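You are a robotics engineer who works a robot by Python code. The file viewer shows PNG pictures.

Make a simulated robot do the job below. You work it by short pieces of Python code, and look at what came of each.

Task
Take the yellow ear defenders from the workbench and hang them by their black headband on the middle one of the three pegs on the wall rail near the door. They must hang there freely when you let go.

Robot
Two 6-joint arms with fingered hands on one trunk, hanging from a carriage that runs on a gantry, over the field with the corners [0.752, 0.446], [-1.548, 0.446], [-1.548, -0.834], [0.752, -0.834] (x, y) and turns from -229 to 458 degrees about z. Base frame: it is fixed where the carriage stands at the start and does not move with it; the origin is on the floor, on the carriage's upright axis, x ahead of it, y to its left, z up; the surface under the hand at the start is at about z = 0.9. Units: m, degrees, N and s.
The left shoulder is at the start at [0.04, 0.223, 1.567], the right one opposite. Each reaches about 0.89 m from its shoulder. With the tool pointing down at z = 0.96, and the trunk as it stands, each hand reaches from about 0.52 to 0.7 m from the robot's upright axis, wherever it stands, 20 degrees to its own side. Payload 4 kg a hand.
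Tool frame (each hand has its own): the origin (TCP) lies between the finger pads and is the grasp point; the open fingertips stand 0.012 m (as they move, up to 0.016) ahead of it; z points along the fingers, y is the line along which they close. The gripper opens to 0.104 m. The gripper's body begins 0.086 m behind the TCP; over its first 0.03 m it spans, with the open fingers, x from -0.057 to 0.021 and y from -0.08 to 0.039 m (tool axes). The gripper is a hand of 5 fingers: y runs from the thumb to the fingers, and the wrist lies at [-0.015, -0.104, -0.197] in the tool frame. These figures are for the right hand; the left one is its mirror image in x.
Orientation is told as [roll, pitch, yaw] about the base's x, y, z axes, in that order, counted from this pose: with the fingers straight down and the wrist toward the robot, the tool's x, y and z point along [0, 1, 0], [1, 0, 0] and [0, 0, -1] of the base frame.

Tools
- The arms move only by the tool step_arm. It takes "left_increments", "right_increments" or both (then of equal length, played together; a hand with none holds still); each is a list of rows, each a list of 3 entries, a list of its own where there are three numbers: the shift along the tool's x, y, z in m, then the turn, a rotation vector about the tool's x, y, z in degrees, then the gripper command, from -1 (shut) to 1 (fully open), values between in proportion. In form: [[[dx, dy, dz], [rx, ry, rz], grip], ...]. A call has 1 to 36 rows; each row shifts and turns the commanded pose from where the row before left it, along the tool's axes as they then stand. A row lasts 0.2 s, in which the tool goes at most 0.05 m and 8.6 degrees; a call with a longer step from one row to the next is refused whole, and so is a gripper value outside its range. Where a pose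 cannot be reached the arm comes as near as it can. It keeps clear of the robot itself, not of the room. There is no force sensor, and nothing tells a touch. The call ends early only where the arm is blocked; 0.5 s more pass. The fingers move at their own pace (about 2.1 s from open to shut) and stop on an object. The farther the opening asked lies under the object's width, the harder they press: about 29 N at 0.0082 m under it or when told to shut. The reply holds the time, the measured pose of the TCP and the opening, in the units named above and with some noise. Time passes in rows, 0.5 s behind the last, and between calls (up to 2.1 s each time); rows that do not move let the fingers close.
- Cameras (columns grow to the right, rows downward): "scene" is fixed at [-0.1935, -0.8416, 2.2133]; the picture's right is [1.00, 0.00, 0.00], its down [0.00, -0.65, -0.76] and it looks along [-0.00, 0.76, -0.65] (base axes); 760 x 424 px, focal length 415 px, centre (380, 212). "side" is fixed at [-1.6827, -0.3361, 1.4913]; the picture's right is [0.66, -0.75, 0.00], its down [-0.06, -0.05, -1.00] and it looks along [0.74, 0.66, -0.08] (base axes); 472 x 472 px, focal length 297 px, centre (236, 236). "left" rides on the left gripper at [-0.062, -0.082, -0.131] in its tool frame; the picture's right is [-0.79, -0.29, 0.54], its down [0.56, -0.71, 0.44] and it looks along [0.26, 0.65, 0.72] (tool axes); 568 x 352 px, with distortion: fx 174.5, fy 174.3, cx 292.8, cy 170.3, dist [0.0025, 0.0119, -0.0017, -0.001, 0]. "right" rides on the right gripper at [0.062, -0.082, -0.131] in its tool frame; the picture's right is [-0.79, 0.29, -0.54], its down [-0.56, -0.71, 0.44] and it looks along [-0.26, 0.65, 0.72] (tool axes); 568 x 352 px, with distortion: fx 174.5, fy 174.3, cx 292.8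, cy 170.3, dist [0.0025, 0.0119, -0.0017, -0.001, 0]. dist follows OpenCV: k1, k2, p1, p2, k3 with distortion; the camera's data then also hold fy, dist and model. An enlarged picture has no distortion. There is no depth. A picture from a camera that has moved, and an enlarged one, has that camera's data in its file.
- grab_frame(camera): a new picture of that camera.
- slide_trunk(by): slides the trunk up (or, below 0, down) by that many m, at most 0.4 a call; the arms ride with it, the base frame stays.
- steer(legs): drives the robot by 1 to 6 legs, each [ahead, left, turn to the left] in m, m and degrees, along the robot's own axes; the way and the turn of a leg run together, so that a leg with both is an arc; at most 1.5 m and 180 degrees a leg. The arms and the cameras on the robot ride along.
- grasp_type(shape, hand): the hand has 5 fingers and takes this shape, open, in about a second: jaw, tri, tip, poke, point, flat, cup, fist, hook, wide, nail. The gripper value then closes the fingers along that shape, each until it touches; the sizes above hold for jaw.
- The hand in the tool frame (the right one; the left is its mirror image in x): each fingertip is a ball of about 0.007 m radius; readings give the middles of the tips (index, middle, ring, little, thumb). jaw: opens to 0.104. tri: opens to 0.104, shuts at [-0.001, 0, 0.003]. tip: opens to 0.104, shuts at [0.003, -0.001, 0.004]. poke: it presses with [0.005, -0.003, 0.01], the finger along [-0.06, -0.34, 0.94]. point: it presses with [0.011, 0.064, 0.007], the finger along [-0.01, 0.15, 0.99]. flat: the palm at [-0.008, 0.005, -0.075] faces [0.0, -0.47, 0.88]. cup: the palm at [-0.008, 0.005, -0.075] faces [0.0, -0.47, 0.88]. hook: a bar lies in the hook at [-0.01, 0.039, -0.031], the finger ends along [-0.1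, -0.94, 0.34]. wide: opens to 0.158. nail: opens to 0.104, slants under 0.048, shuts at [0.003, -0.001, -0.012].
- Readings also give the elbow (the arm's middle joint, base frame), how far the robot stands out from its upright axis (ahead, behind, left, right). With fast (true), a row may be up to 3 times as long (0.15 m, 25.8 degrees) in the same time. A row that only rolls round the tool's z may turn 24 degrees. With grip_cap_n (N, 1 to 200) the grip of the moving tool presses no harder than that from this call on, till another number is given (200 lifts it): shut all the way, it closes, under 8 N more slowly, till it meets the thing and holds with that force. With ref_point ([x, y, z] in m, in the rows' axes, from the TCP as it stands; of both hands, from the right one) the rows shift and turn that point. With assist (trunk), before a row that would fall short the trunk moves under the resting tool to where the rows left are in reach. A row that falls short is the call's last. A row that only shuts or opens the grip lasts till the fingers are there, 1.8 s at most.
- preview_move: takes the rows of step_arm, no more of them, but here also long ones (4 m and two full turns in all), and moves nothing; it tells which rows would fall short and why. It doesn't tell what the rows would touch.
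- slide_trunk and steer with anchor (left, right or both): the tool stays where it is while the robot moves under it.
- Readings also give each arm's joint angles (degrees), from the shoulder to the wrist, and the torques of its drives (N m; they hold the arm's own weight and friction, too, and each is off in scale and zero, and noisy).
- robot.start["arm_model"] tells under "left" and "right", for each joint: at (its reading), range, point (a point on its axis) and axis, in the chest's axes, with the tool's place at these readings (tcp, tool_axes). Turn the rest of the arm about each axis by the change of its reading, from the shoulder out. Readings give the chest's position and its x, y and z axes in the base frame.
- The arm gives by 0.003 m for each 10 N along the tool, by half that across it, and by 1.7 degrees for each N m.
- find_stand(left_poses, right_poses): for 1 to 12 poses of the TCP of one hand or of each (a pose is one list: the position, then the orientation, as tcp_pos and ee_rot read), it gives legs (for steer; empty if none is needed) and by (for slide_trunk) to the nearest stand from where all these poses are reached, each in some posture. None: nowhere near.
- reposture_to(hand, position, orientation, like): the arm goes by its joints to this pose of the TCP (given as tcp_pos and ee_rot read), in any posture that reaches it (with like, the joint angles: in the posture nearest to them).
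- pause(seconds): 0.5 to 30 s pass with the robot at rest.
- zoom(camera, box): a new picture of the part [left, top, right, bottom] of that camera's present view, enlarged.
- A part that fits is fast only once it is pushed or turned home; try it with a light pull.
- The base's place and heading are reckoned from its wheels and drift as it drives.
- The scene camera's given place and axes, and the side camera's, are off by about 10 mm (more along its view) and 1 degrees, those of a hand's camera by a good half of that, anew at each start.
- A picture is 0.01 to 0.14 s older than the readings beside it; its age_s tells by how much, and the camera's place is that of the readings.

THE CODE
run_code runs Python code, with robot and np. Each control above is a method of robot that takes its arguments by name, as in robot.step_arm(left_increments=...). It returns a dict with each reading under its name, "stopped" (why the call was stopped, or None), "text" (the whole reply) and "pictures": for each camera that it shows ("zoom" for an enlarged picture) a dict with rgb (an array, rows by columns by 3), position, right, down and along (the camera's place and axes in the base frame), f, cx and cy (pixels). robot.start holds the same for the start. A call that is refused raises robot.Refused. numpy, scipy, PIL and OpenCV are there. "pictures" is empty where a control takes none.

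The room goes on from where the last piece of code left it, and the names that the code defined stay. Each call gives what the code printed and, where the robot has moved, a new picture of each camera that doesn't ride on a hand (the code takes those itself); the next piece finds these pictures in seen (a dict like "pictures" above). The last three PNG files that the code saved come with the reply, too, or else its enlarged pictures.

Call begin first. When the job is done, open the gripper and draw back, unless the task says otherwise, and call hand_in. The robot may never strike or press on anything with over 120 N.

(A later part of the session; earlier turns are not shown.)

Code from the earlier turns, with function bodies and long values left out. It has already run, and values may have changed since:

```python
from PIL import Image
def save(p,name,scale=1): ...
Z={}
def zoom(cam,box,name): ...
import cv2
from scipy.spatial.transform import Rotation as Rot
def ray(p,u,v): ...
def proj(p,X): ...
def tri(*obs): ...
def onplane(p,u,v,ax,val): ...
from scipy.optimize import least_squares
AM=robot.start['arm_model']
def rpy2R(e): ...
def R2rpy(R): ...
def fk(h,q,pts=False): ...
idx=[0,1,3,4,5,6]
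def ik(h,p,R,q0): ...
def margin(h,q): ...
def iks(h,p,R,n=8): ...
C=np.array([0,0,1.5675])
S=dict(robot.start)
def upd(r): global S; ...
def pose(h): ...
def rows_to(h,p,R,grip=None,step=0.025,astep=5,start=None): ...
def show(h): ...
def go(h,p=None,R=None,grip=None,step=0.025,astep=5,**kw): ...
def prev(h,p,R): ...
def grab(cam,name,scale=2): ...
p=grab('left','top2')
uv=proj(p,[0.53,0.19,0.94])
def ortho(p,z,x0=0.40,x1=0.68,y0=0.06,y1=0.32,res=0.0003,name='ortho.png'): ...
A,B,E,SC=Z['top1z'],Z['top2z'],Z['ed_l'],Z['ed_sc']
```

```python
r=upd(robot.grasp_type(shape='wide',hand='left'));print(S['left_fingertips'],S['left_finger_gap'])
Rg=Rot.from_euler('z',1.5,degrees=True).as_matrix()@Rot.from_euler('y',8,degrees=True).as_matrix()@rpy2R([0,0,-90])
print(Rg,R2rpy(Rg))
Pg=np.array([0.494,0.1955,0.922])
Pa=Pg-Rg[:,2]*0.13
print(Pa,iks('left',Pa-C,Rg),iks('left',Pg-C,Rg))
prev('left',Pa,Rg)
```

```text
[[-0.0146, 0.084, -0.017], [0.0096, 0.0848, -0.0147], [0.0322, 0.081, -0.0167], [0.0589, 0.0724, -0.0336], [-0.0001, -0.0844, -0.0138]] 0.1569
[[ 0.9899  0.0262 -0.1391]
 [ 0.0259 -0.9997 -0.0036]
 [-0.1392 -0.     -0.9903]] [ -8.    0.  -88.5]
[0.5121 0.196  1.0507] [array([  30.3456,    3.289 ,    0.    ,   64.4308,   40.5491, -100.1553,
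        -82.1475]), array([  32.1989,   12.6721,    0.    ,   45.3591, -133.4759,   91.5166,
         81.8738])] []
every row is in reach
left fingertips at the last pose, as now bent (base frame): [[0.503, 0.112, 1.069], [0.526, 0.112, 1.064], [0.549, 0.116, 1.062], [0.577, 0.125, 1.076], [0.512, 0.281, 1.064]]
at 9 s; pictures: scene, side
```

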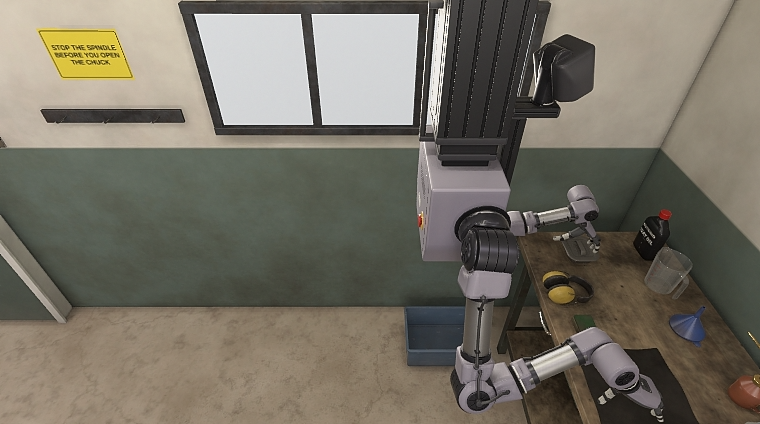

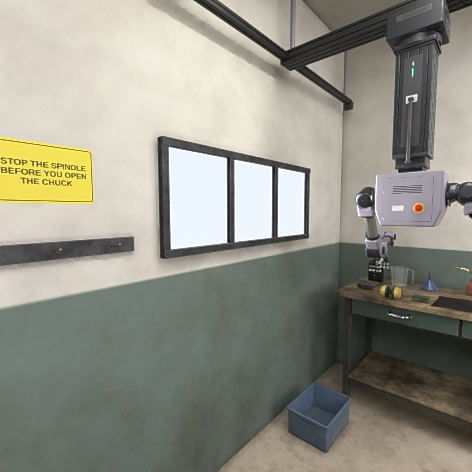

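```python
print(iks('left',Pa-C-[0,0,-0.06],Rg),iks('left',Pg-C-[0,0,-0.06],Rg))
go('left',Pa,Rg)
r=upd(robot.slide_trunk(by=-0.06,anchor='left'));show('left');show('right')
p=grab('left','pre1')
def tips(h):
    P,R=pose(h);return np.array(S[h+'_fingertips'])@R.T+P
def mark(p,pts,name,scale=2):
    im=cv2.resize(np.asarray(p['rgb']).astype(np.uint8),None,fx=scale,fy=scale,interpolation=cv2.INTER_CUBIC)
    for u,v in proj(p,np.array(pts))*scale:
        cv2.circle(im,(int(u),int(v)),4,(255,0,0),1)
    Image.fromarray(im).save(name)
mark(p,list(tips('left'))+[[0.5093,0.2522,0.9696],[0.5127,0.1398,0.9691],[0.5408,0.2748,0.8939]],'pre1.png')
zoom('side',[360,250,420,310],'sd');zoom('scene',[515,215,635,315],'sc')
```

```text
[array([  29.7401,    3.8773,    0.    ,   76.5595,   43.0842, -108.8657,
        -74.3417]), array([  31.3686,   13.8939,    0.    ,   57.5593, -131.6103,   99.6836,
         89.8837])] [array([ 30.253 ,   2.8941,   0.    ,  51.6129,  39.4796, -90.1127,
       -90.3072]), array([  32.7182,   11.5867,    0.    ,   31.2547, -133.6743,   81.5536,
         72.5601])]
left pos [0.5124, 0.196, 1.0503] rot [-7.8, 0.0, -88.8] gap 0.1571 q [30.3, 3.3, 0.0, 64.6, 40.5, -100.2, -82.3] base [0.0024, 0.003, -0.1] chest [0.0003, -0.0005, 1.5671]
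left pos [0.5122, 0.1963, 1.05] rot [-7.8, 0.1, -88.4] gap 0.1571 q [29.6, 3.9, 0.0, 76.6, 42.9, -108.7, -74.5] base [0.0024, 0.003, -0.1] chest [-0.0004, 0.0012, 1.5087]
right pos [0.4337, -0.351, 1.0958] rot [0.0, 0.0, 0.0] gap 0.1038 q [-8.0, 23.8, 0.0, 123.1, 17.1, -76.1, 13.1] base [0.0024, 0.003, -0.1] chest [-0.0004, 0.0012, 1.5087]
sd {'f': 2333.5, 'cx': -975.5, 'cy': -110.1} (472, 472, 3)
sc {'f': 1761.3, 'cx': -446.8, 'cy': -12.7} (424, 760, 3)
at 14 s; pictures: scene, side, pre1.png, sd.png, sc.png
```

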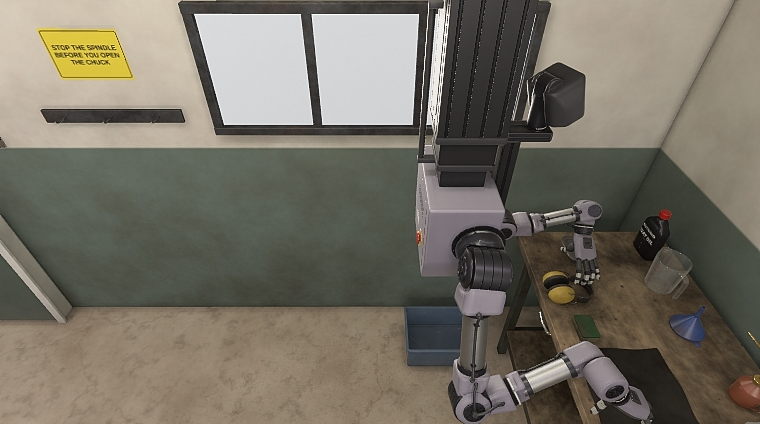

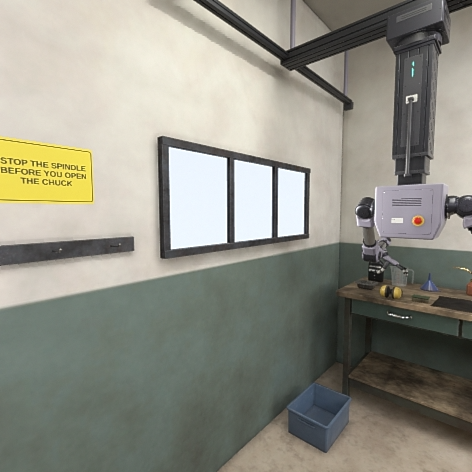

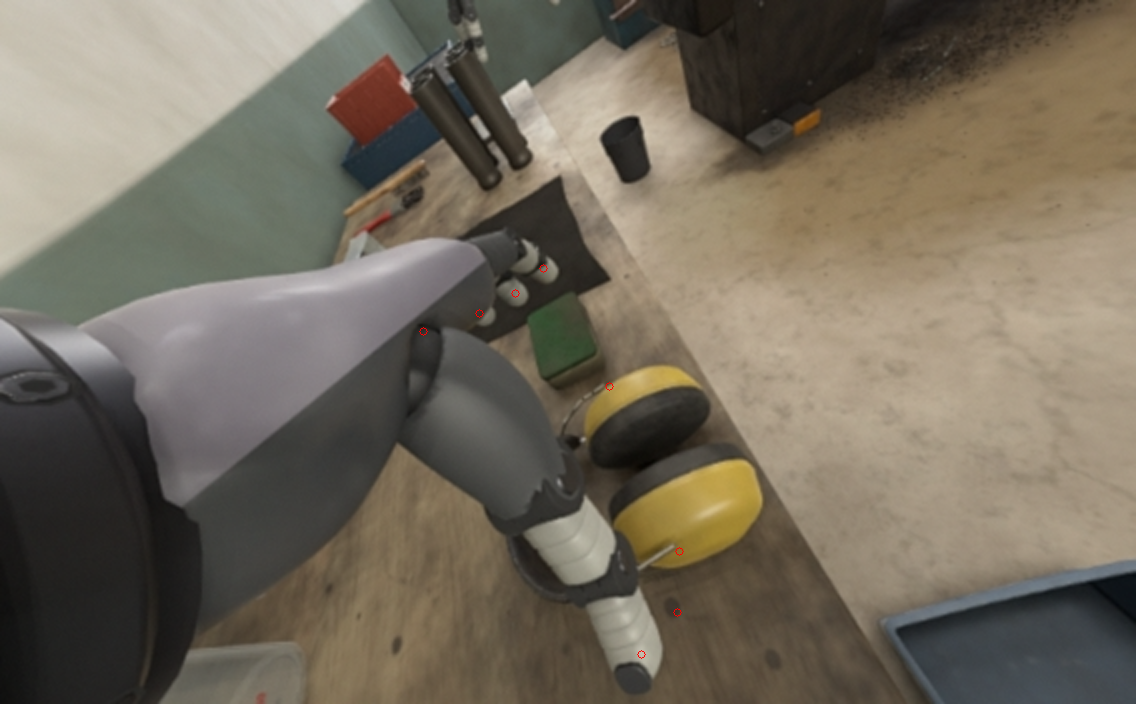

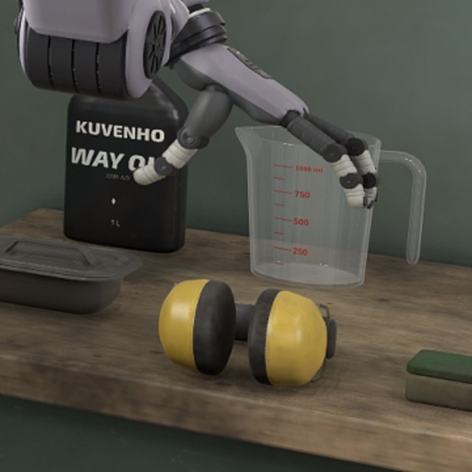

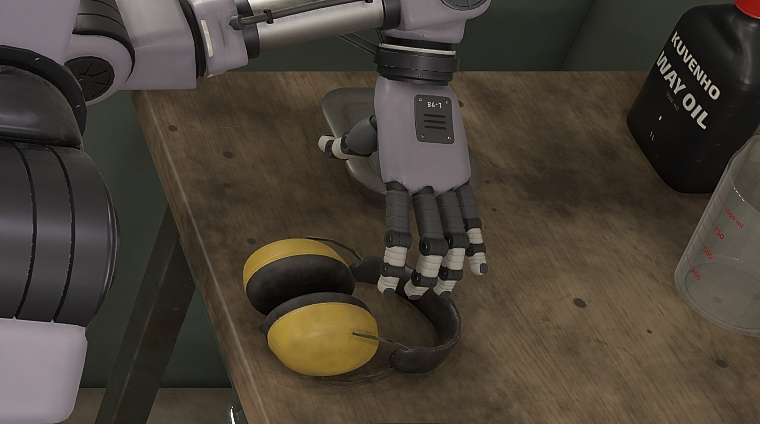

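```python
zoom('left',[270,165,400,325],'pre1z');save(Z['pre1z'],'pre1z.png',2)
grab('right','rr')
zoom('left',[180,0,300,110],'tall');save(Z['tall'],'tall.png',1.5)
for th in [45]:
    Rb=Rot.from_euler('y',8,degrees=True).as_matrix()@rpy2R([0,0,th])
    for dz in [-0.06,-0.12]:
        for bx,by in [(0,0),(0.1,0),(0.1,-0.1),(0,-0.1)]:
            print('pick',dz,bx,by,[np.round(q).astype(int).tolist() for q in iks('left',np.array([0.613-bx,0.236-by,0.918])-C-[0,0,dz],Rb,4)])
    Rh=Rot.from_euler('y',-90,degrees=True).as_matrix()@rpy2R([0,0,th])
    for P in [(0.55,0.236,1.15),(0.6,0.25,1.36),(0.7,0.25,1.36),(0.6,0.35,1.36),(0.7,0.35,1.36)]:
        print('hang',P,[np.round(q).astype(int).tolist() for q in iks('left',np.array(P)-C,Rh,4)])
```

```text
pre1z {'f': 384.4, 'cx': 191.0, 'cy': 11.5} (351, 568, 3)
tall {'f': 568.0, 'cx': 454.3, 'cy': 545.4} (351, 568, 3)
pick -0.06 0 0 [[38, -9, 0, 24, -44, -53, 72]]
pick -0.06 0.1 0 [[14, -12, 0, 63, -42, -64, 59]]
pick -0.06 0.1 -0.1 [[14, -1, 0, 66, -29, -63, 53]]
pick -0.06 0 -0.1 [[38, 0, 0, 26, -34, -49, 63]]
pick -0.12 0 0 [[33, -10, 0, 46, -39, -66, 59]]
pick -0.12 0.1 0 [[13, -14, 0, 76, -41, -73, 51]]
pick -0.12 0.1 -0.1 [[13, -1, 0, 78, -27, -73, 47]]
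pick -0.12 0 -0.1 [[33, -1, 0, 48, -29, -64, 52]]
hang (0.55, 0.236, 1.15) [[2, -12, 0, 68, 24, 55, 13], [3, 1, 0, 56, -151, -62, -155]]
hang (0.6, 0.25, 1.36) []
hang (0.7, 0.25, 1.36) [[19, -8, 0, 90, 64, 26, -32]]
hang (0.6, 0.35, 1.36) []
hang (0.7, 0.35, 1.36) []
at 14 s; pictures: pre1z.png, rr.png, tall.png
```

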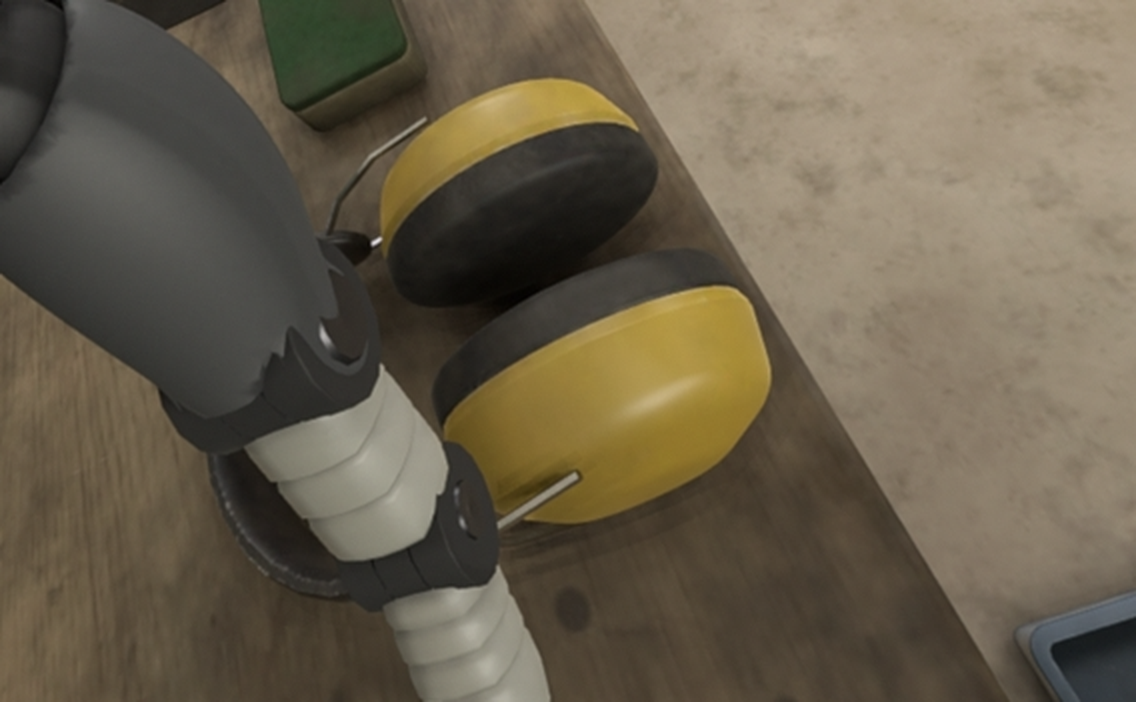

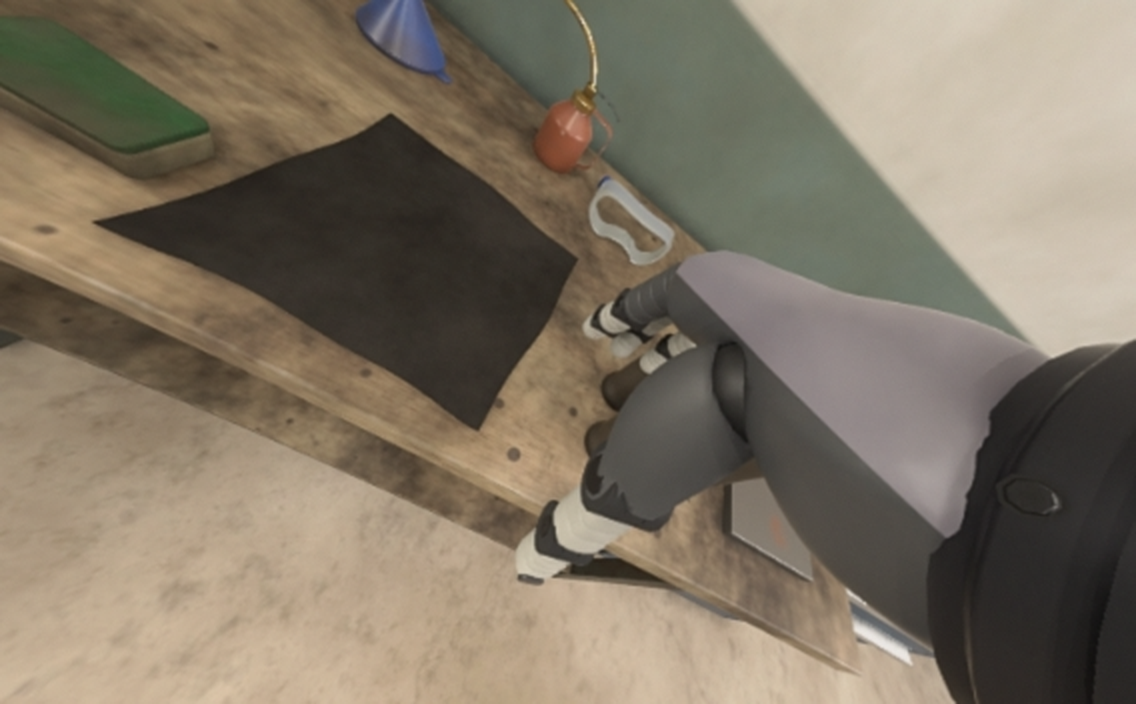

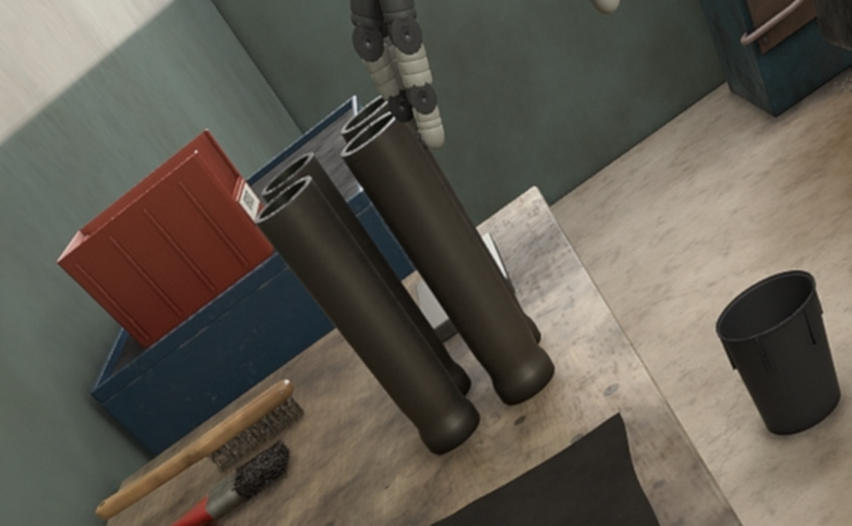

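```python
T=Z['tall']
for uv in [(525,390),(452,440)]:
    b=onplane(T,uv[0]/1.5,uv[1]/1.5,2,0.9);print('tube base',b)
    
b=onplane(T,525/1.5,390/1.5,2,0.9);print('top',onplane(T,368/1.5,135/1.5,1,b[1]))
print(tips('right'))
# camera calibration
D=Z['pre1z']
obs={'k1':[(A,290/2,475/2),(B,409/2,436/2),(E,161,241),(D,573/2,609/2)],
'k2':[(A,271/2,686/2),(B,394/2,561/2),(E,152,314),(Z['pre1'],773/2,659/2)],
'wl':[(A,403/2,541/2),(B,454/2,481/2),(E,193,213),(D,577/2,476/2)],
'wr':[(A,940/2,285/2),(B,733/2,307/2),(E,368,101),(D,426/2,120/2)],
'ws':[(A,628/2,136/2),(B,613/2,212/2),(E,288,85),(D,329/2,233/2)],
'k3':[(Z['top1'],666/2,282/2),(B,259/2,41/2),(E,71,49),(Z['pre1'],396/2,645/2)]}
def corr(p,x):
    q=dict(p);M=np.array([p['right'],p['down'],p['along']]).T
    q['position']=np.array(p['position'])+M@x[:3]
    M2=M@Rot.from_rotvec(x[3:6]).as_matrix();q['right'],q['down'],q['along']=M2.T
    return q
keys=list(obs)
def res(x):
    r=[x[:3]/0.004,x[3:6]/0.01]
    for i,k in enumerate(keys):
        X=x[6+3*i:9+3*i]
        for p,u,v in obs[k]:
            r.append((proj(corr(p,x),X)-[u,v])/p['f']/0.002)
    return np.concatenate(r)
x0=np.r_[np.zeros(6),np.concatenate([tri(*obs[k][:3])[0] for k in keys])]
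s=least_squares(res,x0,loss='soft_l1');print(s.x[:3],np.degrees(s.x[3:6]));print(dict(zip(keys,s.x[6:].reshape(-1,3))));print(np.round(res(s.x),1))
CL=s.x[:6].copy()
mark(corr(Z['pre1'],CL),list(tips('left')),'pre1.png')
ortho(corr(Z['top2z'],CL),0.935)
```

```text
tube base [ 0.5316 -0.4544  0.9   ]
tube base [ 0.6047 -0.4533  0.9   ]
top [ 0.5279 -0.4544  1.0862]
[[ 0.4919 -0.3394  1.0926]
 [ 0.4927 -0.362   1.0915]
 [ 0.4923 -0.3824  1.0958]
 [ 0.4886 -0.4059  1.1144]
 [ 0.375  -0.3511  1.0933]]
[ 0.0016  0.0003 -0.0003] [-0.0239  0.0491 -0.4098]
{'k1': array([0.5394, 0.2722, 0.8953]), 'k2': array([0.4929, 0.3088, 0.8963]), 'wl': array([0.5083, 0.2501, 0.9703]), 'wr': array([0.512 , 0.1384, 0.9707]), 'ws': array([0.5704, 0.1438, 0.9383]), 'k3': array([0.7808, 0.2302, 0.8963])}
[ 0.4  0.1 -0.1 -0.   0.1 -0.7  0.2 -0.2 -0.3  0.4  0.7 -0.  -0.1  0.3
  0.3  0.  -0.1  0.2 -0.1  0.1 -0.2  0.2  0.3 -0.1 -0.6 -0.   0.3 -0.1
  0.1  0.1 -0.6 -0.9  0.8  1.4 -0.3  0.3  0.3 -1.9  0.4  1.4 -1.7 -1.1
  0.7 -0.1 -0.5  0.2 -0.1 -0.  -0.5 -0.1 -0.3 -0.2  0.4 -0.2]
at 14 s; pictures: pre1.png, ortho.png
```

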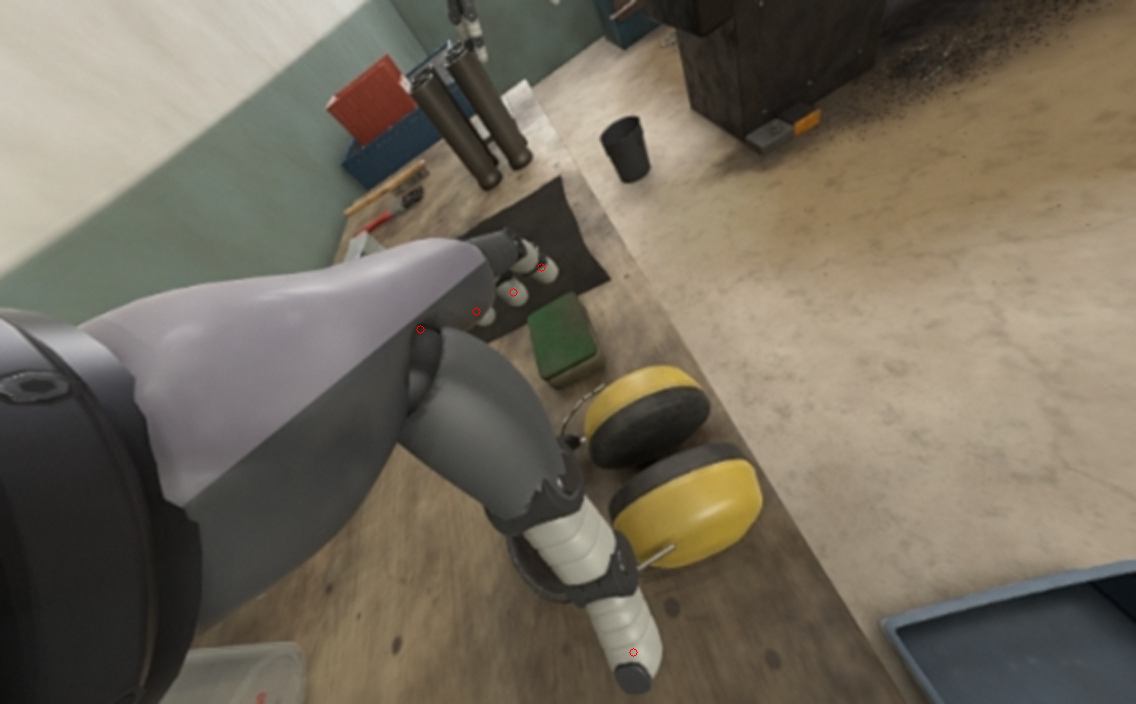

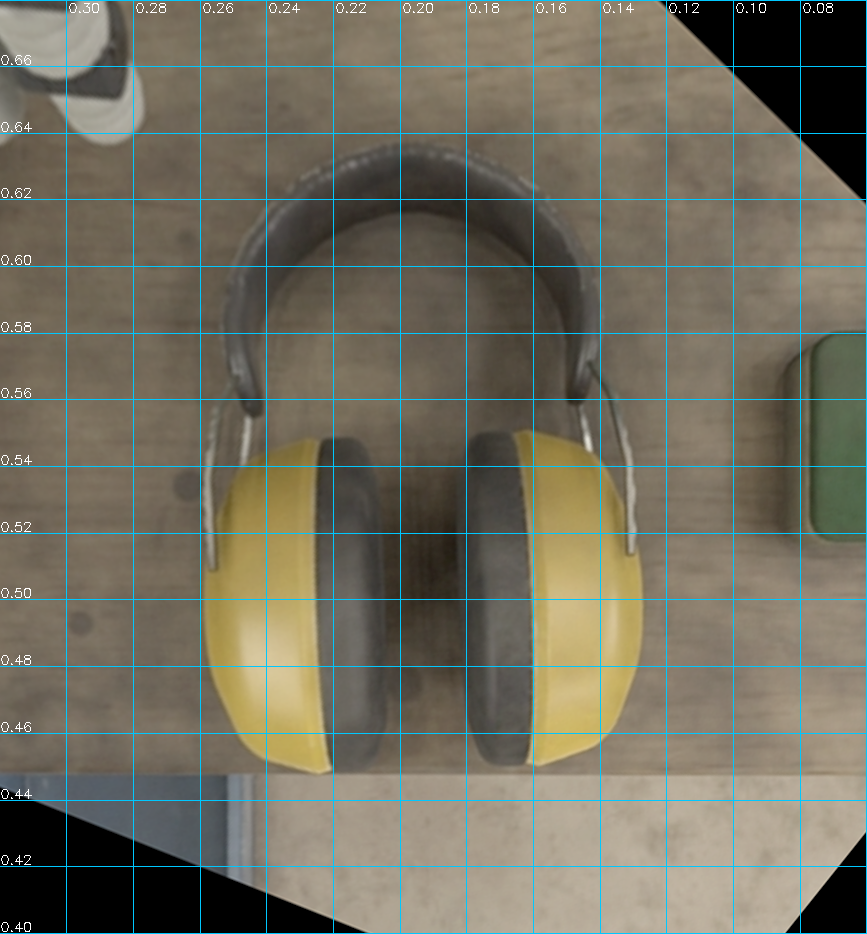

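```python
go('right',[0.43,-0.33,1.15],rpy2R([0,-15,0]))
go('right',[0.47,-0.30,1.27],rpy2R([0,-45,0]))
def rodr(a,t):
    K=np.array([[0,-a[2],a[1]],[a[2],0,-a[0]],[-a[1],a[0],0]]);return np.eye(3)+np.sin(t)*K+(1-np.cos(t))*K@K
MD={h:(np.array(AM[h]['point']),np.array([np.array(a)/max(1e-9,np.linalg.norm(a)) for a in AM[h]['axis']]),np.array(AM[h]['at']),np.array(AM[h]['tcp']),np.array(AM[h]['tool_axes']).T) for h in AM}
def fkj(h,q):
    Pn,Ax,at,tcp,T=MD[h];R=np.eye(3);t=np.zeros(3);ps=[];axs=[]
    for i in idx:
        ps.append(R@Pn[i]+t);axs.append(R@Ax[i]);Ri=rodr(Ax[i],np.radians(q[i]-at[i]));t=R@(Pn[i]-Ri@Pn[i])+t;R=R@Ri
    p=R@tcp+t;axs=np.array(axs);J=np.vstack([np.cross(axs,p-np.array(ps)).T,axs.T])
    return p,R@T,J
def ikf(h,p,R,q0):
    q=np.array(q0,float)
    for it in range(30):
        pp,RR,J=fkj(h,q);e=np.r_[p-pp,Rot.from_matrix(R@RR.T).as_rotvec()]
        if np.linalg.norm(e)<2e-4: return q,True
        d=np.degrees(J.T@np.linalg.solve(J@J.T+1e-5*np.eye(6),e));m=np.abs(d).max()
        q[idx]+=d*min(1,15/m)
    return q,False
Ry=lambda a:Rot.from_euler('y',a,degrees=True).as_matrix()
Rz=lambda a:Rot.from_euler('z',a,degrees=True).as_matrix()
Rx=lambda a:Rot.from_euler('x',a,degrees=True).as_matrix()
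def arc(th,bx,by,dz,q0,verbose=False):
    q=q0;mm=999;jump=0;out=[]
    for a in np.linspace(8,-90,15):
        al=np.radians(-a)
        P=np.array([0.51+0.105*np.cos(al)-bx,0.197+0.037*np.sign(th)-by,0.935+0.11*np.sin(al)+0.05*max(0,(-a-30)/60)])
        qn,ok=ikf('left',P-C-[0,0,dz],Ry(a)@rpy2R([0,0,th]),q)
        if not ok: return None
        if out: jump=max(jump,np.abs(qn-q).max())
        q=qn;mm=min(mm,margin('left',q));out.append(np.round(q).astype(int).tolist())
    return round(mm),round(jump),out if verbose else (out[0],out[-1])
for th in [45,-45]:
  for dz in [-0.12,-0.25]:
    for bx,by in [(0,0),(0,-0.15),(0,-0.3),(0,0.1)]:
        print(th,dz,bx,by,arc(th,bx,by,dz,[33,-10,0,46,-39*np.sign(th),-66,59*np.sign(th)]))
```

```text
right pos [0.4309, -0.3281, 1.1495] rot [0.1, -15.1, 0.0] gap 0.1038 q [-15.8, 23.6, 0.0, 133.6, 9.7, -64.3, 17.9] base [0.0024, 0.003, -0.1] chest [-0.0004, 0.0012, 1.5087]
right pos [0.4689, -0.301, 1.2701] rot [0.0, -45.0, 0.0] gap 0.1038 q [-15.4, 14.3, 0.0, 139.1, -2.8, -42.0, 16.3] base [0.0024, 0.003, -0.1] chest [-0.0005, 0.0012, 1.5087]
45 -0.12 0 0 (-24, 20, ([33, -10, 0, 46, -39, -66, 60], [-9, 0, 0, 81, -147, -51, 196]))
45 -0.12 0 -0.15 (-32, 25, ([34, 4, 0, 46, -24, -62, 49], [-8, 20, 0, 76, -132, -52, 204]))
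45 -0.12 0 -0.3 None
45 -0.12 0 0.1 (-23, 17, ([37, -19, 0, 36, -48, -66, 70], [-8, -13, 0, 77, -159, -55, 195]))
45 -0.25 0 0 (-4, 25, ([34, -13, 0, 69, -38, -86, 46], [-11, -2, 0, 105, -134, -34, 176]))
45 -0.25 0 -0.15 (-7, 23, ([35, 5, 0, 70, -21, -84, 39], [-12, 26, 0, 100, -108, -42, 179]))
45 -0.25 0 -0.3 (-28, 27, ([40, 21, 0, 56, -6, -74, 33], [-14, 49, 0, 85, -100, -49, 200]))
45 -0.25 0 0.1 (-13, 23, ([36, -23, 0, 61, -48, -85, 54], [-12, -20, 0, 104, -159, -33, 185]))
-45 -0.12 0 0 (-12, 29, ([37, -4, 0, 51, 23, -69, -46], [-11, 12, 0, 99, 150, -37, -184]))
-45 -0.12 0 -0.15 (-18, 40, ([43, 11, 0, 40, 38, -70, -59], [-9, 34, 0, 86, 176, -48, -190]))
-45 -0.12 0 -0.3 None
-45 -0.12 0 0.1 (-6, 22, ([38, -13, 0, 46, 14, -64, -40], [-11, -6, 0, 102, 127, -38, -178]))
-45 -0.25 0 0 (14, 30, ([37, -4, 0, 75, 21, -91, -37], [-12, 9, 0, 129, 102, -20, -134]))
-45 -0.25 0 -0.15 None
-45 -0.25 0 -0.3 (-45, 36, ([55, 26, 0, 36, 46, -85, -64], [-15, 66, 0, 84, 209, -54, -190]))
-45 -0.25 0 0.1 (-11, 16, ([38, -16, 0, 71, 9, -87, -34], [-13, -23, 0, 128, 80, -39, -138]))
at 17 s; pictures: scene, side
```

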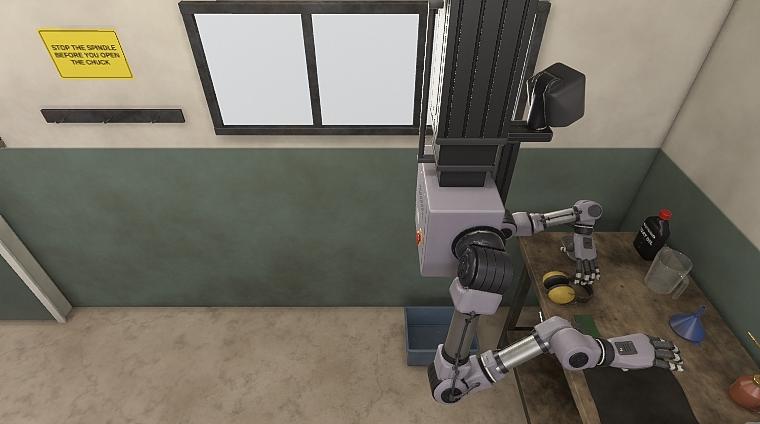

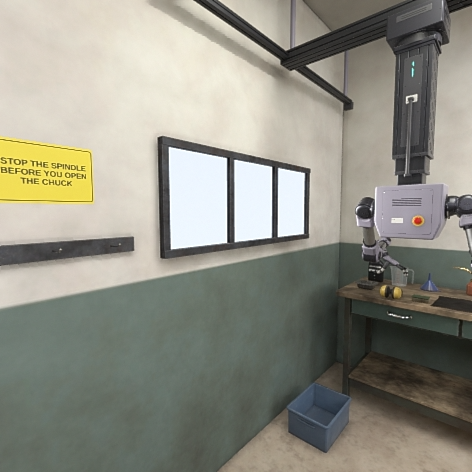

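```python
for dz in [-0.28,-0.32,-0.36]:
    for bx,by in [(0,0),(0,-0.05),(0,-0.1),(-0.05,-0.05)]:
        print(dz,bx,by,arc(45,bx,by,dz,[33,-10,0,46,-39,-66,59]))
print(arc(45,0,-0.05,-0.30,[33,-10,0,46,-39,-66,59],True))
Rh=Ry(-90)@rpy2R([0,0,45])
for rel in [-0.2,-0.15,-0.1,-0.05,0]:
    for x in [0.55,0.62,0.7]:
        for y in [0.28,0.35]:
            q,ok=ikf('left',np.array([x,y,rel]),Rh,[-8,10,0,110,-110,-34,160])
            print(rel,x,y,ok,np.round(q).astype(int),round(margin('left',q)))
```

```text
-0.28 0 0 (0, 26, ([36, -13, 0, 72, -38, -90, 43], [-10, -3, 0, 109, -129, -31, 169]))
-0.28 0 -0.05 (5, 26, ([36, -7, 0, 73, -32, -90, 41], [-10, 7, 0, 108, -118, -33, 167]))
-0.28 0 -0.1 (4, 24, ([36, -1, 0, 74, -26, -90, 39], [-10, 17, 0, 107, -109, -37, 168]))
-0.28 -0.05 -0.05 (4, 24, ([45, -6, 0, 57, -31, -84, 45], [-2, 6, 0, 100, -119, -32, 168]))
-0.32 0 0 (-4, 30, ([38, -14, 0, 75, -38, -95, 40], [-8, -5, 0, 114, -122, -26, 159]))
-0.32 0 -0.05 (9, 27, ([38, -8, 0, 77, -33, -95, 38], [-8, 5, 0, 113, -109, -30, 155]))
-0.32 0 -0.1 (16, 24, ([38, -1, 0, 77, -26, -95, 36], [-9, 17, 0, 112, -99, -35, 156]))
-0.32 -0.05 -0.05 (12, 24, ([47, -6, 0, 61, -31, -89, 42], [0, 5, 0, 105, -110, -29, 156]))
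-0.36 0 0 (-8, 36, ([42, -14, 0, 77, -39, -99, 38], [-6, -9, 0, 118, -113, -22, 145]))
-0.36 0 -0.05 (7, 31, ([42, -8, 0, 79, -33, -100, 36], [-5, 2, 0, 118, -99, -27, 140]))
-0.36 0 -0.1 (15, 25, ([42, -1, 0, 79, -27, -100, 34], [-6, 15, 0, 117, -89, -33, 143]))
-0.36 -0.05 -0.05 (11, 26, ([50, -7, 0, 63, -31, -94, 40], [3, 2, 0, 109, -100, -27, 142]))
(10, 27, [[37, -7, 0, 75, -32, -93, 39], [34, -8, 0, 82, -33, -89, 40], [30, -9, 0, 88, -34, -85, 41], [27, -10, 0, 94, -35, -80, 42], [23, -10, 0, 99, -36, -75, 44], [19, -11, 0, 104, -37, -69, 46], [16, -12, 0, 108, -38, -62, 48], [12, -13, 0, 111, -40, -55, 51], [9, -13, 0, 114, -42, -48, 55], [5, -13, 0, 115, -45, -40, 62], [1, -12, 0, 115, -52, -32, 73], [-2, -8, 0, 114, -66, -26, 93], [-5, -2, 0, 113, -85, -24, 120], [-7, 3, 0, 112, -101, -27, 144], [-9, 6, 0, 111, -113, -32, 161]])
-0.2 0.55 0.28 True [  -3    6    0  101 -121  -33  169] 3
-0.2 0.55 0.35 True [  -4   18    0   99 -110  -36  172] 0
-0.2 0.62 0.28 True [   8    5    0   88 -124  -33  172] 0
-0.2 0.62 0.35 True [   8   15    0   86 -116  -33  176] -4
-0.2 0.7 0.28 True [  21    5    0   70 -131  -35  180] -8
-0.2 0.7 0.35 True [  22   13    0   69 -127  -33  185] -13
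-0.15 0.55 0.28 True [  -1    4    0  107 -110  -29  155] 17
-0.15 0.55 0.35 True [ -2  18   0 105 -98 -33 158] 14
-0.15 0.62 0.28 True [  10    4    0   94 -114  -29  159] 13
-0.15 0.62 0.35 True [  10   15    0   92 -105  -30  162] 10
-0.15 0.7 0.28 True [  23    4    0   76 -122  -30  168] 4
-0.15 0.7 0.35 True [  23   13    0   75 -117  -29  173] -1
-0.1 0.55 0.28 True [  3   0   0 112 -97 -26 136] 23
-0.1 0.55 0.35 True [  2  17   0 111 -85 -32 141] 31
-0.1 0.62 0.28 True [  13    1    0   99 -101  -26  143] 24
-0.1 0.62 0.35 True [ 13  14   0  97 -92 -28 146] 26
-0.1 0.7 0.28 True [  25    3    0   81 -111  -27  155] 17
-0.1 0.7 0.35 True [  25   12    0   80 -105  -26  159] 13
-0.05 0.55 0.28 True [  8  -6   0 117 -80 -24 112] 17
-0.05 0.55 0.35 True [  7  14   0 116 -70 -32 120] 28
-0.05 0.62 0.28 True [ 18  -2   0 103 -87 -25 123] 21
-0.05 0.62 0.35 True [ 17  12   0 102 -77 -28 127] 35
-0.05 0.7 0.28 True [ 29   1   0  85 -99 -26 139] 24
-0.05 0.7 0.35 True [ 29  11   0  84 -91 -25 142] 30
0 0.55 0.28 True [ 15 -13   0 122 -59 -25  81] 10
0 0.55 0.35 True [ 14  10   0 121 -54 -34  98] 23
0 0.62 0.28 True [ 23  -7   0 107 -71 -26 101] 16
0 0.62 0.35 True [ 23   8   0 106 -61 -30 106] 31
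0 0.7 0.28 True [ 33  -2   0  88 -86 -25 122] 21
0 0.7 0.35 True [ 33   9   0  87 -77 -25 124] 32
at 17 s; pictures: none, as the robot has not moved
```

```python
r=upd(robot.grasp_type(shape='jaw',hand='left'))
Robj=Rz(1.5)@Ry(9)
Rb=Robj@rpy2R([0,0,45])
Ca=np.array([0.577,0.197,0.922])   # centre of the band's arch, mid width
Pb=Ca+0.0515*Rb[:,1]
print('grasp',Pb,R2rpy(Rb))
Ph=Pb-Rb[:,2]*0.085
for rel,by in [(1.5087,0),(1.38,-0.09),(1.2575,-0.09)]:
    print(ikf('right',np.array([0.56,-0.25-by,1.27-rel]),rpy2R([0,-45,0]),S['right_joint angles']),ikf('left',Ph-[0,by,rel],Rb,[37,-7,0,75,-32,-93,39]))
go('left',[0.55,0.21,1.07],Ry(8)@rpy2R([0,0,-30]),grip=-0.1)
go('left',Ph,Rb)
go('right',[0.56,-0.25,1.27])
```

```text
grasp [0.612  0.2343 0.9163] [ 6.3902  6.3508 46.8549]
(array([  3.296 ,  -6.2747,   0.    , 126.2152,  -1.6756, -47.4566,
        -5.0228]), True) (array([ 36.333 , -10.4186,   0.    ,  44.379 , -38.3777, -69.3665,
        59.7006]), True)
(array([ 21.2993, -39.0375,   0.    , 130.9066, -19.7617, -65.7831,
       -26.8827]), True) (array([ 37.9762,  -2.2556,   0.    ,  67.6868, -27.8073, -87.9411,
        42.1167]), True)
(array([ 44.1513, -36.5171,   0.    , 127.8702, -28.1725, -84.561 ,
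       -21.524 ]), True) (array([  46.9127,   -2.4132,    0.    ,   75.4629,  -28.5602, -102.8773,
         34.5696]), True)
left pos [0.5498, 0.2092, 1.0694] rot [-4.2, 7.0, -30.4] gap 0.0472 q [21.4, -1.2, 0.0, 92.2, 16.4, -88.8, -25.4] base [0.0024, 0.003, -0.1] chest [-0.0004, 0.0013, 1.5087]
left pos [0.6256, 0.236, 1.0002] rot [6.4, 6.0, 46.9] gap 0.0472 q [36.4, -10.4, 0.0, 44.4, -38.6, -69.2, 59.8] base [0.0024, 0.003, -0.1] chest [-0.0005, 0.0012, 1.5087]
right pos [0.5586, -0.2484, 1.2686] rot [0.0, -45.0, 0.0] gap 0.1038 q [3.2, -6.8, 0.0, 126.3, -1.9, -47.4, -5.5] base [0.0024, 0.003, -0.1] chest [-0.0005, 0.0011, 1.5087]
at 26 s; pictures: scene, side
```

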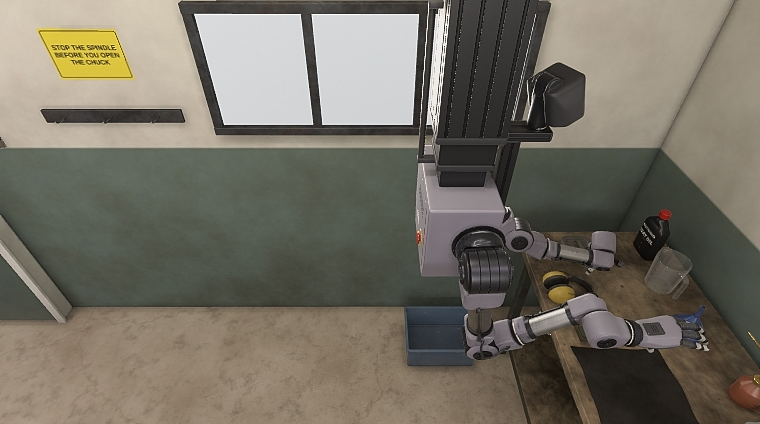

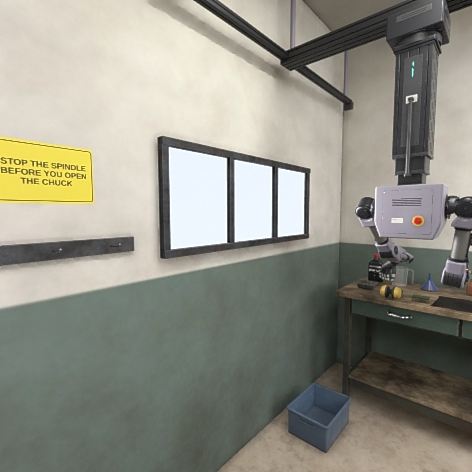

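```python
for rel in [1.5087,1.38,1.2575]:
    print(ikf('right',np.array([0.56,-0.28,1.27-rel]),rpy2R([0,-45,0]),S['right_joint angles']))
go('right',[0.56,-0.28,1.27])
r=upd(robot.steer(legs=[[0,-0.09,0]],anchor='left'));show('left');show('right')
r=upd(robot.slide_trunk(by=-0.125,anchor='both'));show('left');show('right')
print(S['left_elbow'],S['right_elbow'])
```

```text
(array([  2.4023,   2.8793,   0.    , 125.7083,   0.7119, -46.0996,
         2.336 ]), True)
(array([ 19.9623,   3.6484,   0.    , 134.5078,   1.7813, -72.4311,
         2.6969]), True)
(array([ 43.0164,   3.5235,   0.    , 133.3854,   2.739 , -94.3432,
         2.4314]), True)
right pos [0.5597, -0.2822, 1.2694] rot [0.0, -45.0, 0.0] gap 0.1038 q [2.5, 3.3, 0.0, 125.7, 0.9, -46.2, 2.7] base [0.0024, 0.003, -0.1] chest [-0.0004, 0.0013, 1.5087]
left pos [0.6259, 0.2351, 1.0016] rot [6.4, 6.0, 46.7] gap 0.0472 q [36.1, -1.7, 0.0, 46.6, -30.0, -67.3, 53.1] base [0.0031, -0.0946, 0.1] chest [-0.0003, -0.0914, 1.5086]
right pos [0.5603, -0.3719, 1.2699] rot [0.0, -45.0, 0.0] gap 0.1038 q [2.5, 3.2, 0.0, 125.7, 0.8, -46.2, 2.6] base [0.0031, -0.0946, 0.1] chest [-0.0003, -0.0914, 1.5086]
left pos [0.6258, 0.2348, 1.0015] rot [6.4, 6.0, 46.7] gap 0.0472 q [37.8, -2.2, 0.0, 67.5, -28.0, -87.3, 42.2] base [0.0031, -0.0947, 0.1] chest [-0.0004, -0.0912, 1.3822]
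right pos [0.5602, -0.3717, 1.271] rot [0.0, -45.1, -0.1] gap 0.1038 q [19.6, 4.0, 0.0, 134.4, 1.9, -71.9, 3.0] base [0.0031, -0.0947, 0.1] chest [-0.0004, -0.0912, 1.3822]
[0.2745, 0.1178, 1.1303] [0.1835, -0.3413, 1.0713]
at 32 s; pictures: scene, side
```

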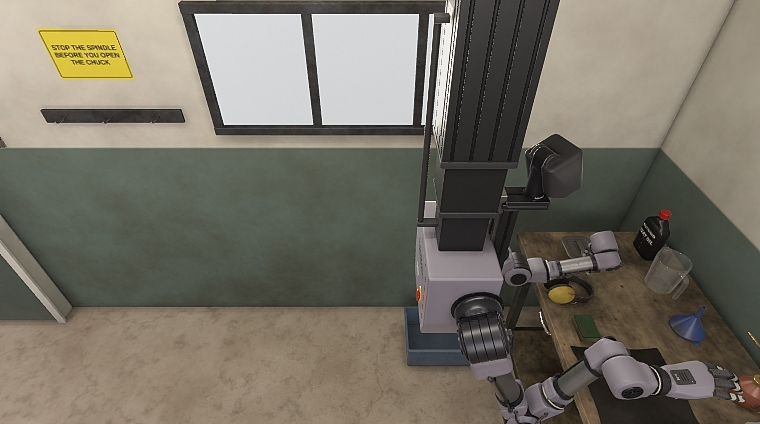

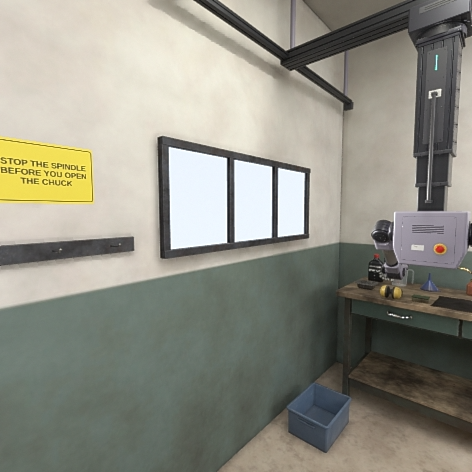

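```python
r=upd(robot.slide_trunk(by=-0.085,anchor='both'));show('left');show('right')
print(S['left_elbow'],S['right_elbow'])
Cc=np.array(S['chest position'])
q,ok=ikf('left',Pb-Cc,Rb,S['left_joint angles']);print(q,fk('left',q,True)[2]+Cc)
go('left',Pb-Rb[:,2]*0.045,Rb,step=0.012)
p=corr(grab('left','pre2'),CL)
ring=[Ca+Robj@np.array([0.0515*np.cos(t),0.0515*np.sin(t),0.018]) for t in np.radians(np.arange(-90,91,15))]
mark(p,list(tips('left'))+ring+[Pb],'pre2.png')
zoom('side',[360,260,420,320],'sd');zoom('scene',[530,240,640,320],'sc')
```

```text
left pos [0.6257, 0.2348, 1.0011] rot [6.4, 6.0, 46.7] gap 0.0472 q [43.2, -2.3, 0.0, 73.8, -28.3, -97.8, 36.8] base [0.0031, -0.0947, 0.1] chest [-0.0002, -0.0901, 1.3001]
right pos [0.5602, -0.3716, 1.2706] rot [-0.1, -45.1, 0.0] gap 0.1038 q [34.8, 4.1, 0.0, 134.8, 2.8, -87.5, 2.9] base [0.0031, -0.0947, 0.1] chest [-0.0002, -0.0901, 1.3001]
[0.2966, 0.1154, 1.0713] [0.2641, -0.3371, 1.0346]
[ 35.4516  -2.3688   0.      71.3894 -27.9285 -88.9601  41.5192] [[0.0398 0.0622 1.3001]
 [0.0398 0.1329 1.3001]
 [0.0996 0.1286 1.2161]
 [0.2639 0.1187 1.0376]
 [0.3672 0.1161 1.0373]
 [0.561  0.1698 1.1244]
 [0.5766 0.1936 1.0773]]
left pos [0.6203, 0.235, 0.9594] rot [6.5, 6.0, 46.7] gap 0.0472 q [39.1, -2.3, 0.0, 73.3, -28.1, -93.7, 38.9] base [0.0031, -0.0947, 0.1] chest [-0.0001, -0.0901, 1.3]
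sd {'f': 2333.5, 'cx': -975.5, 'cy': -188.8} (472, 472, 3)
sc {'f': 2201.6, 'cx': -706.5, 'cy': -148.4} (424, 760, 3)
at 35 s; pictures: scene, side, pre2.png, sd.png, sc.png
```

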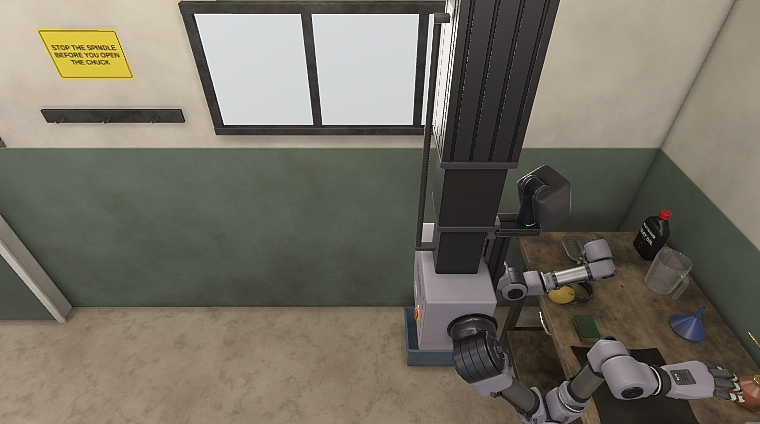

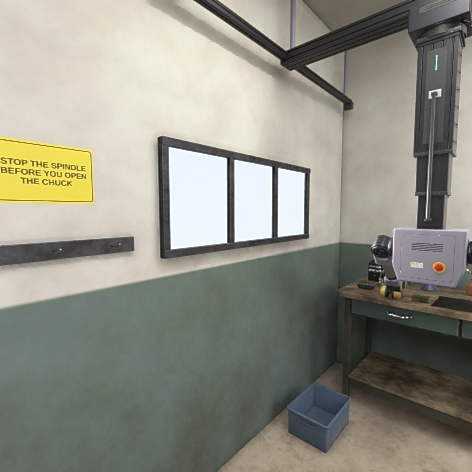

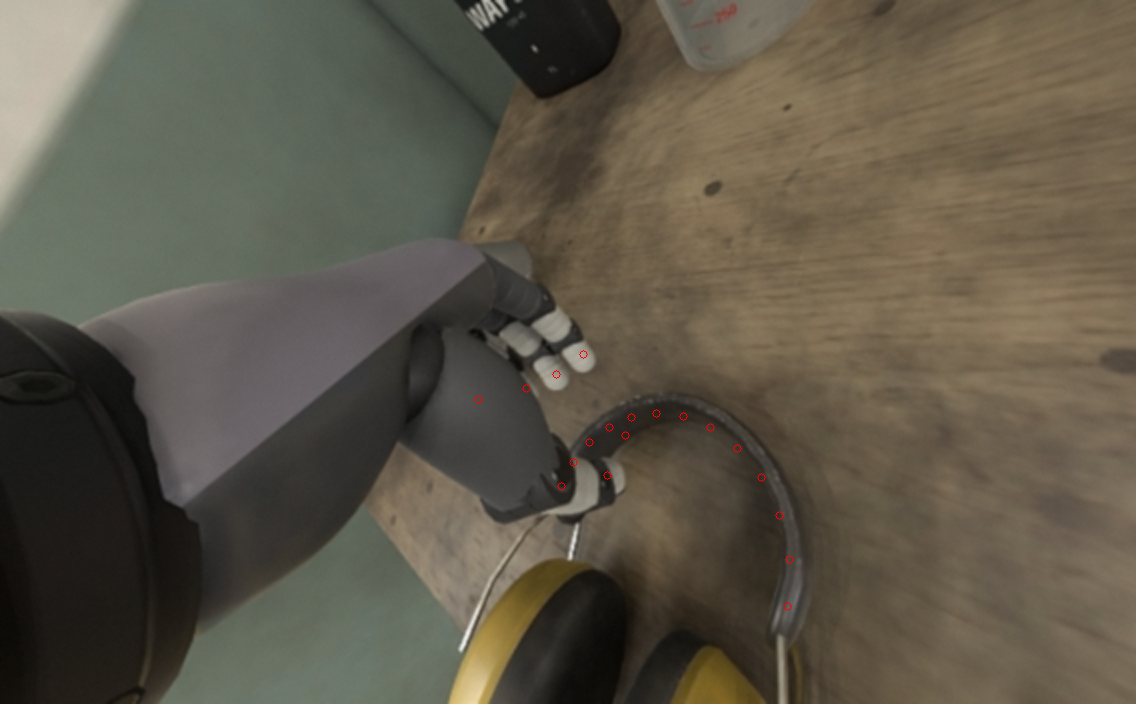

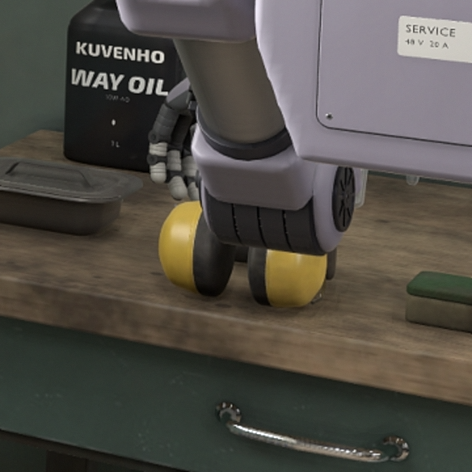

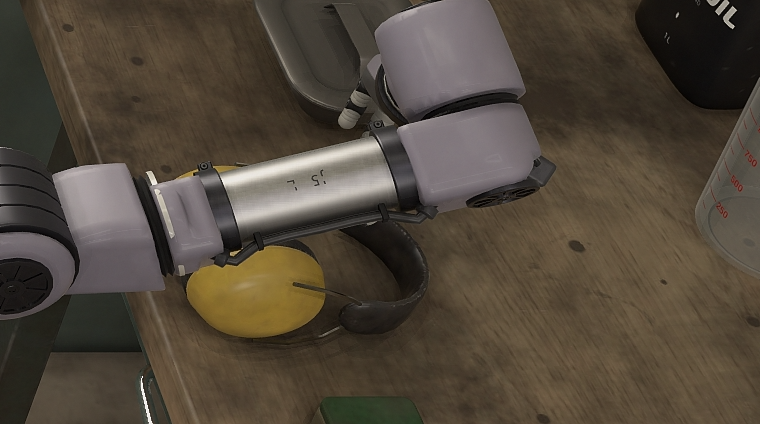

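```python
p=corr(Z['pre2'],CL)
print('knot3 now',onplane(p,712/2,188/2,2,0.896), 'wl',onplane(p,463/2,650/2,2,0.9703),'ws',onplane(p,781/2,636/2,2,0.938))
print('knot3 old',onplane(corr(B,CL),259/2,41/2,2,0.896))
for uv in [(580,445),(610,414),(640,399),(670,395),(710,405),(750,434),(780,475),(797,520),(801,570)]:
    print(uv,onplane(p,uv[0]/2,uv[1]/2,2,0.935))
ortho(p,0.935,name='o1.png')
```

```text
knot3 now [0.7817 0.233  0.896 ] wl [0.51   0.2506 0.9703] ws [0.5714 0.1462 0.938 ]
knot3 old [0.7806 0.2299 0.896 ]
(580, 445) [0.6007 0.2485 0.935 ]
(610, 414) [0.6213 0.2355 0.935 ]
(640, 399) [0.633  0.2208 0.935 ]
(670, 395) [0.6387 0.2059 0.935 ]
(710, 405) [0.6387 0.1866 0.935 ]
(750, 434) [0.6314 0.1685 0.935 ]
(780, 475) [0.6199 0.1556 0.935 ]
(797, 520) [0.607  0.1479 0.935 ]
(801, 570) [0.5922 0.1443 0.935 ]
at 35 s; pictures: o1.png
```

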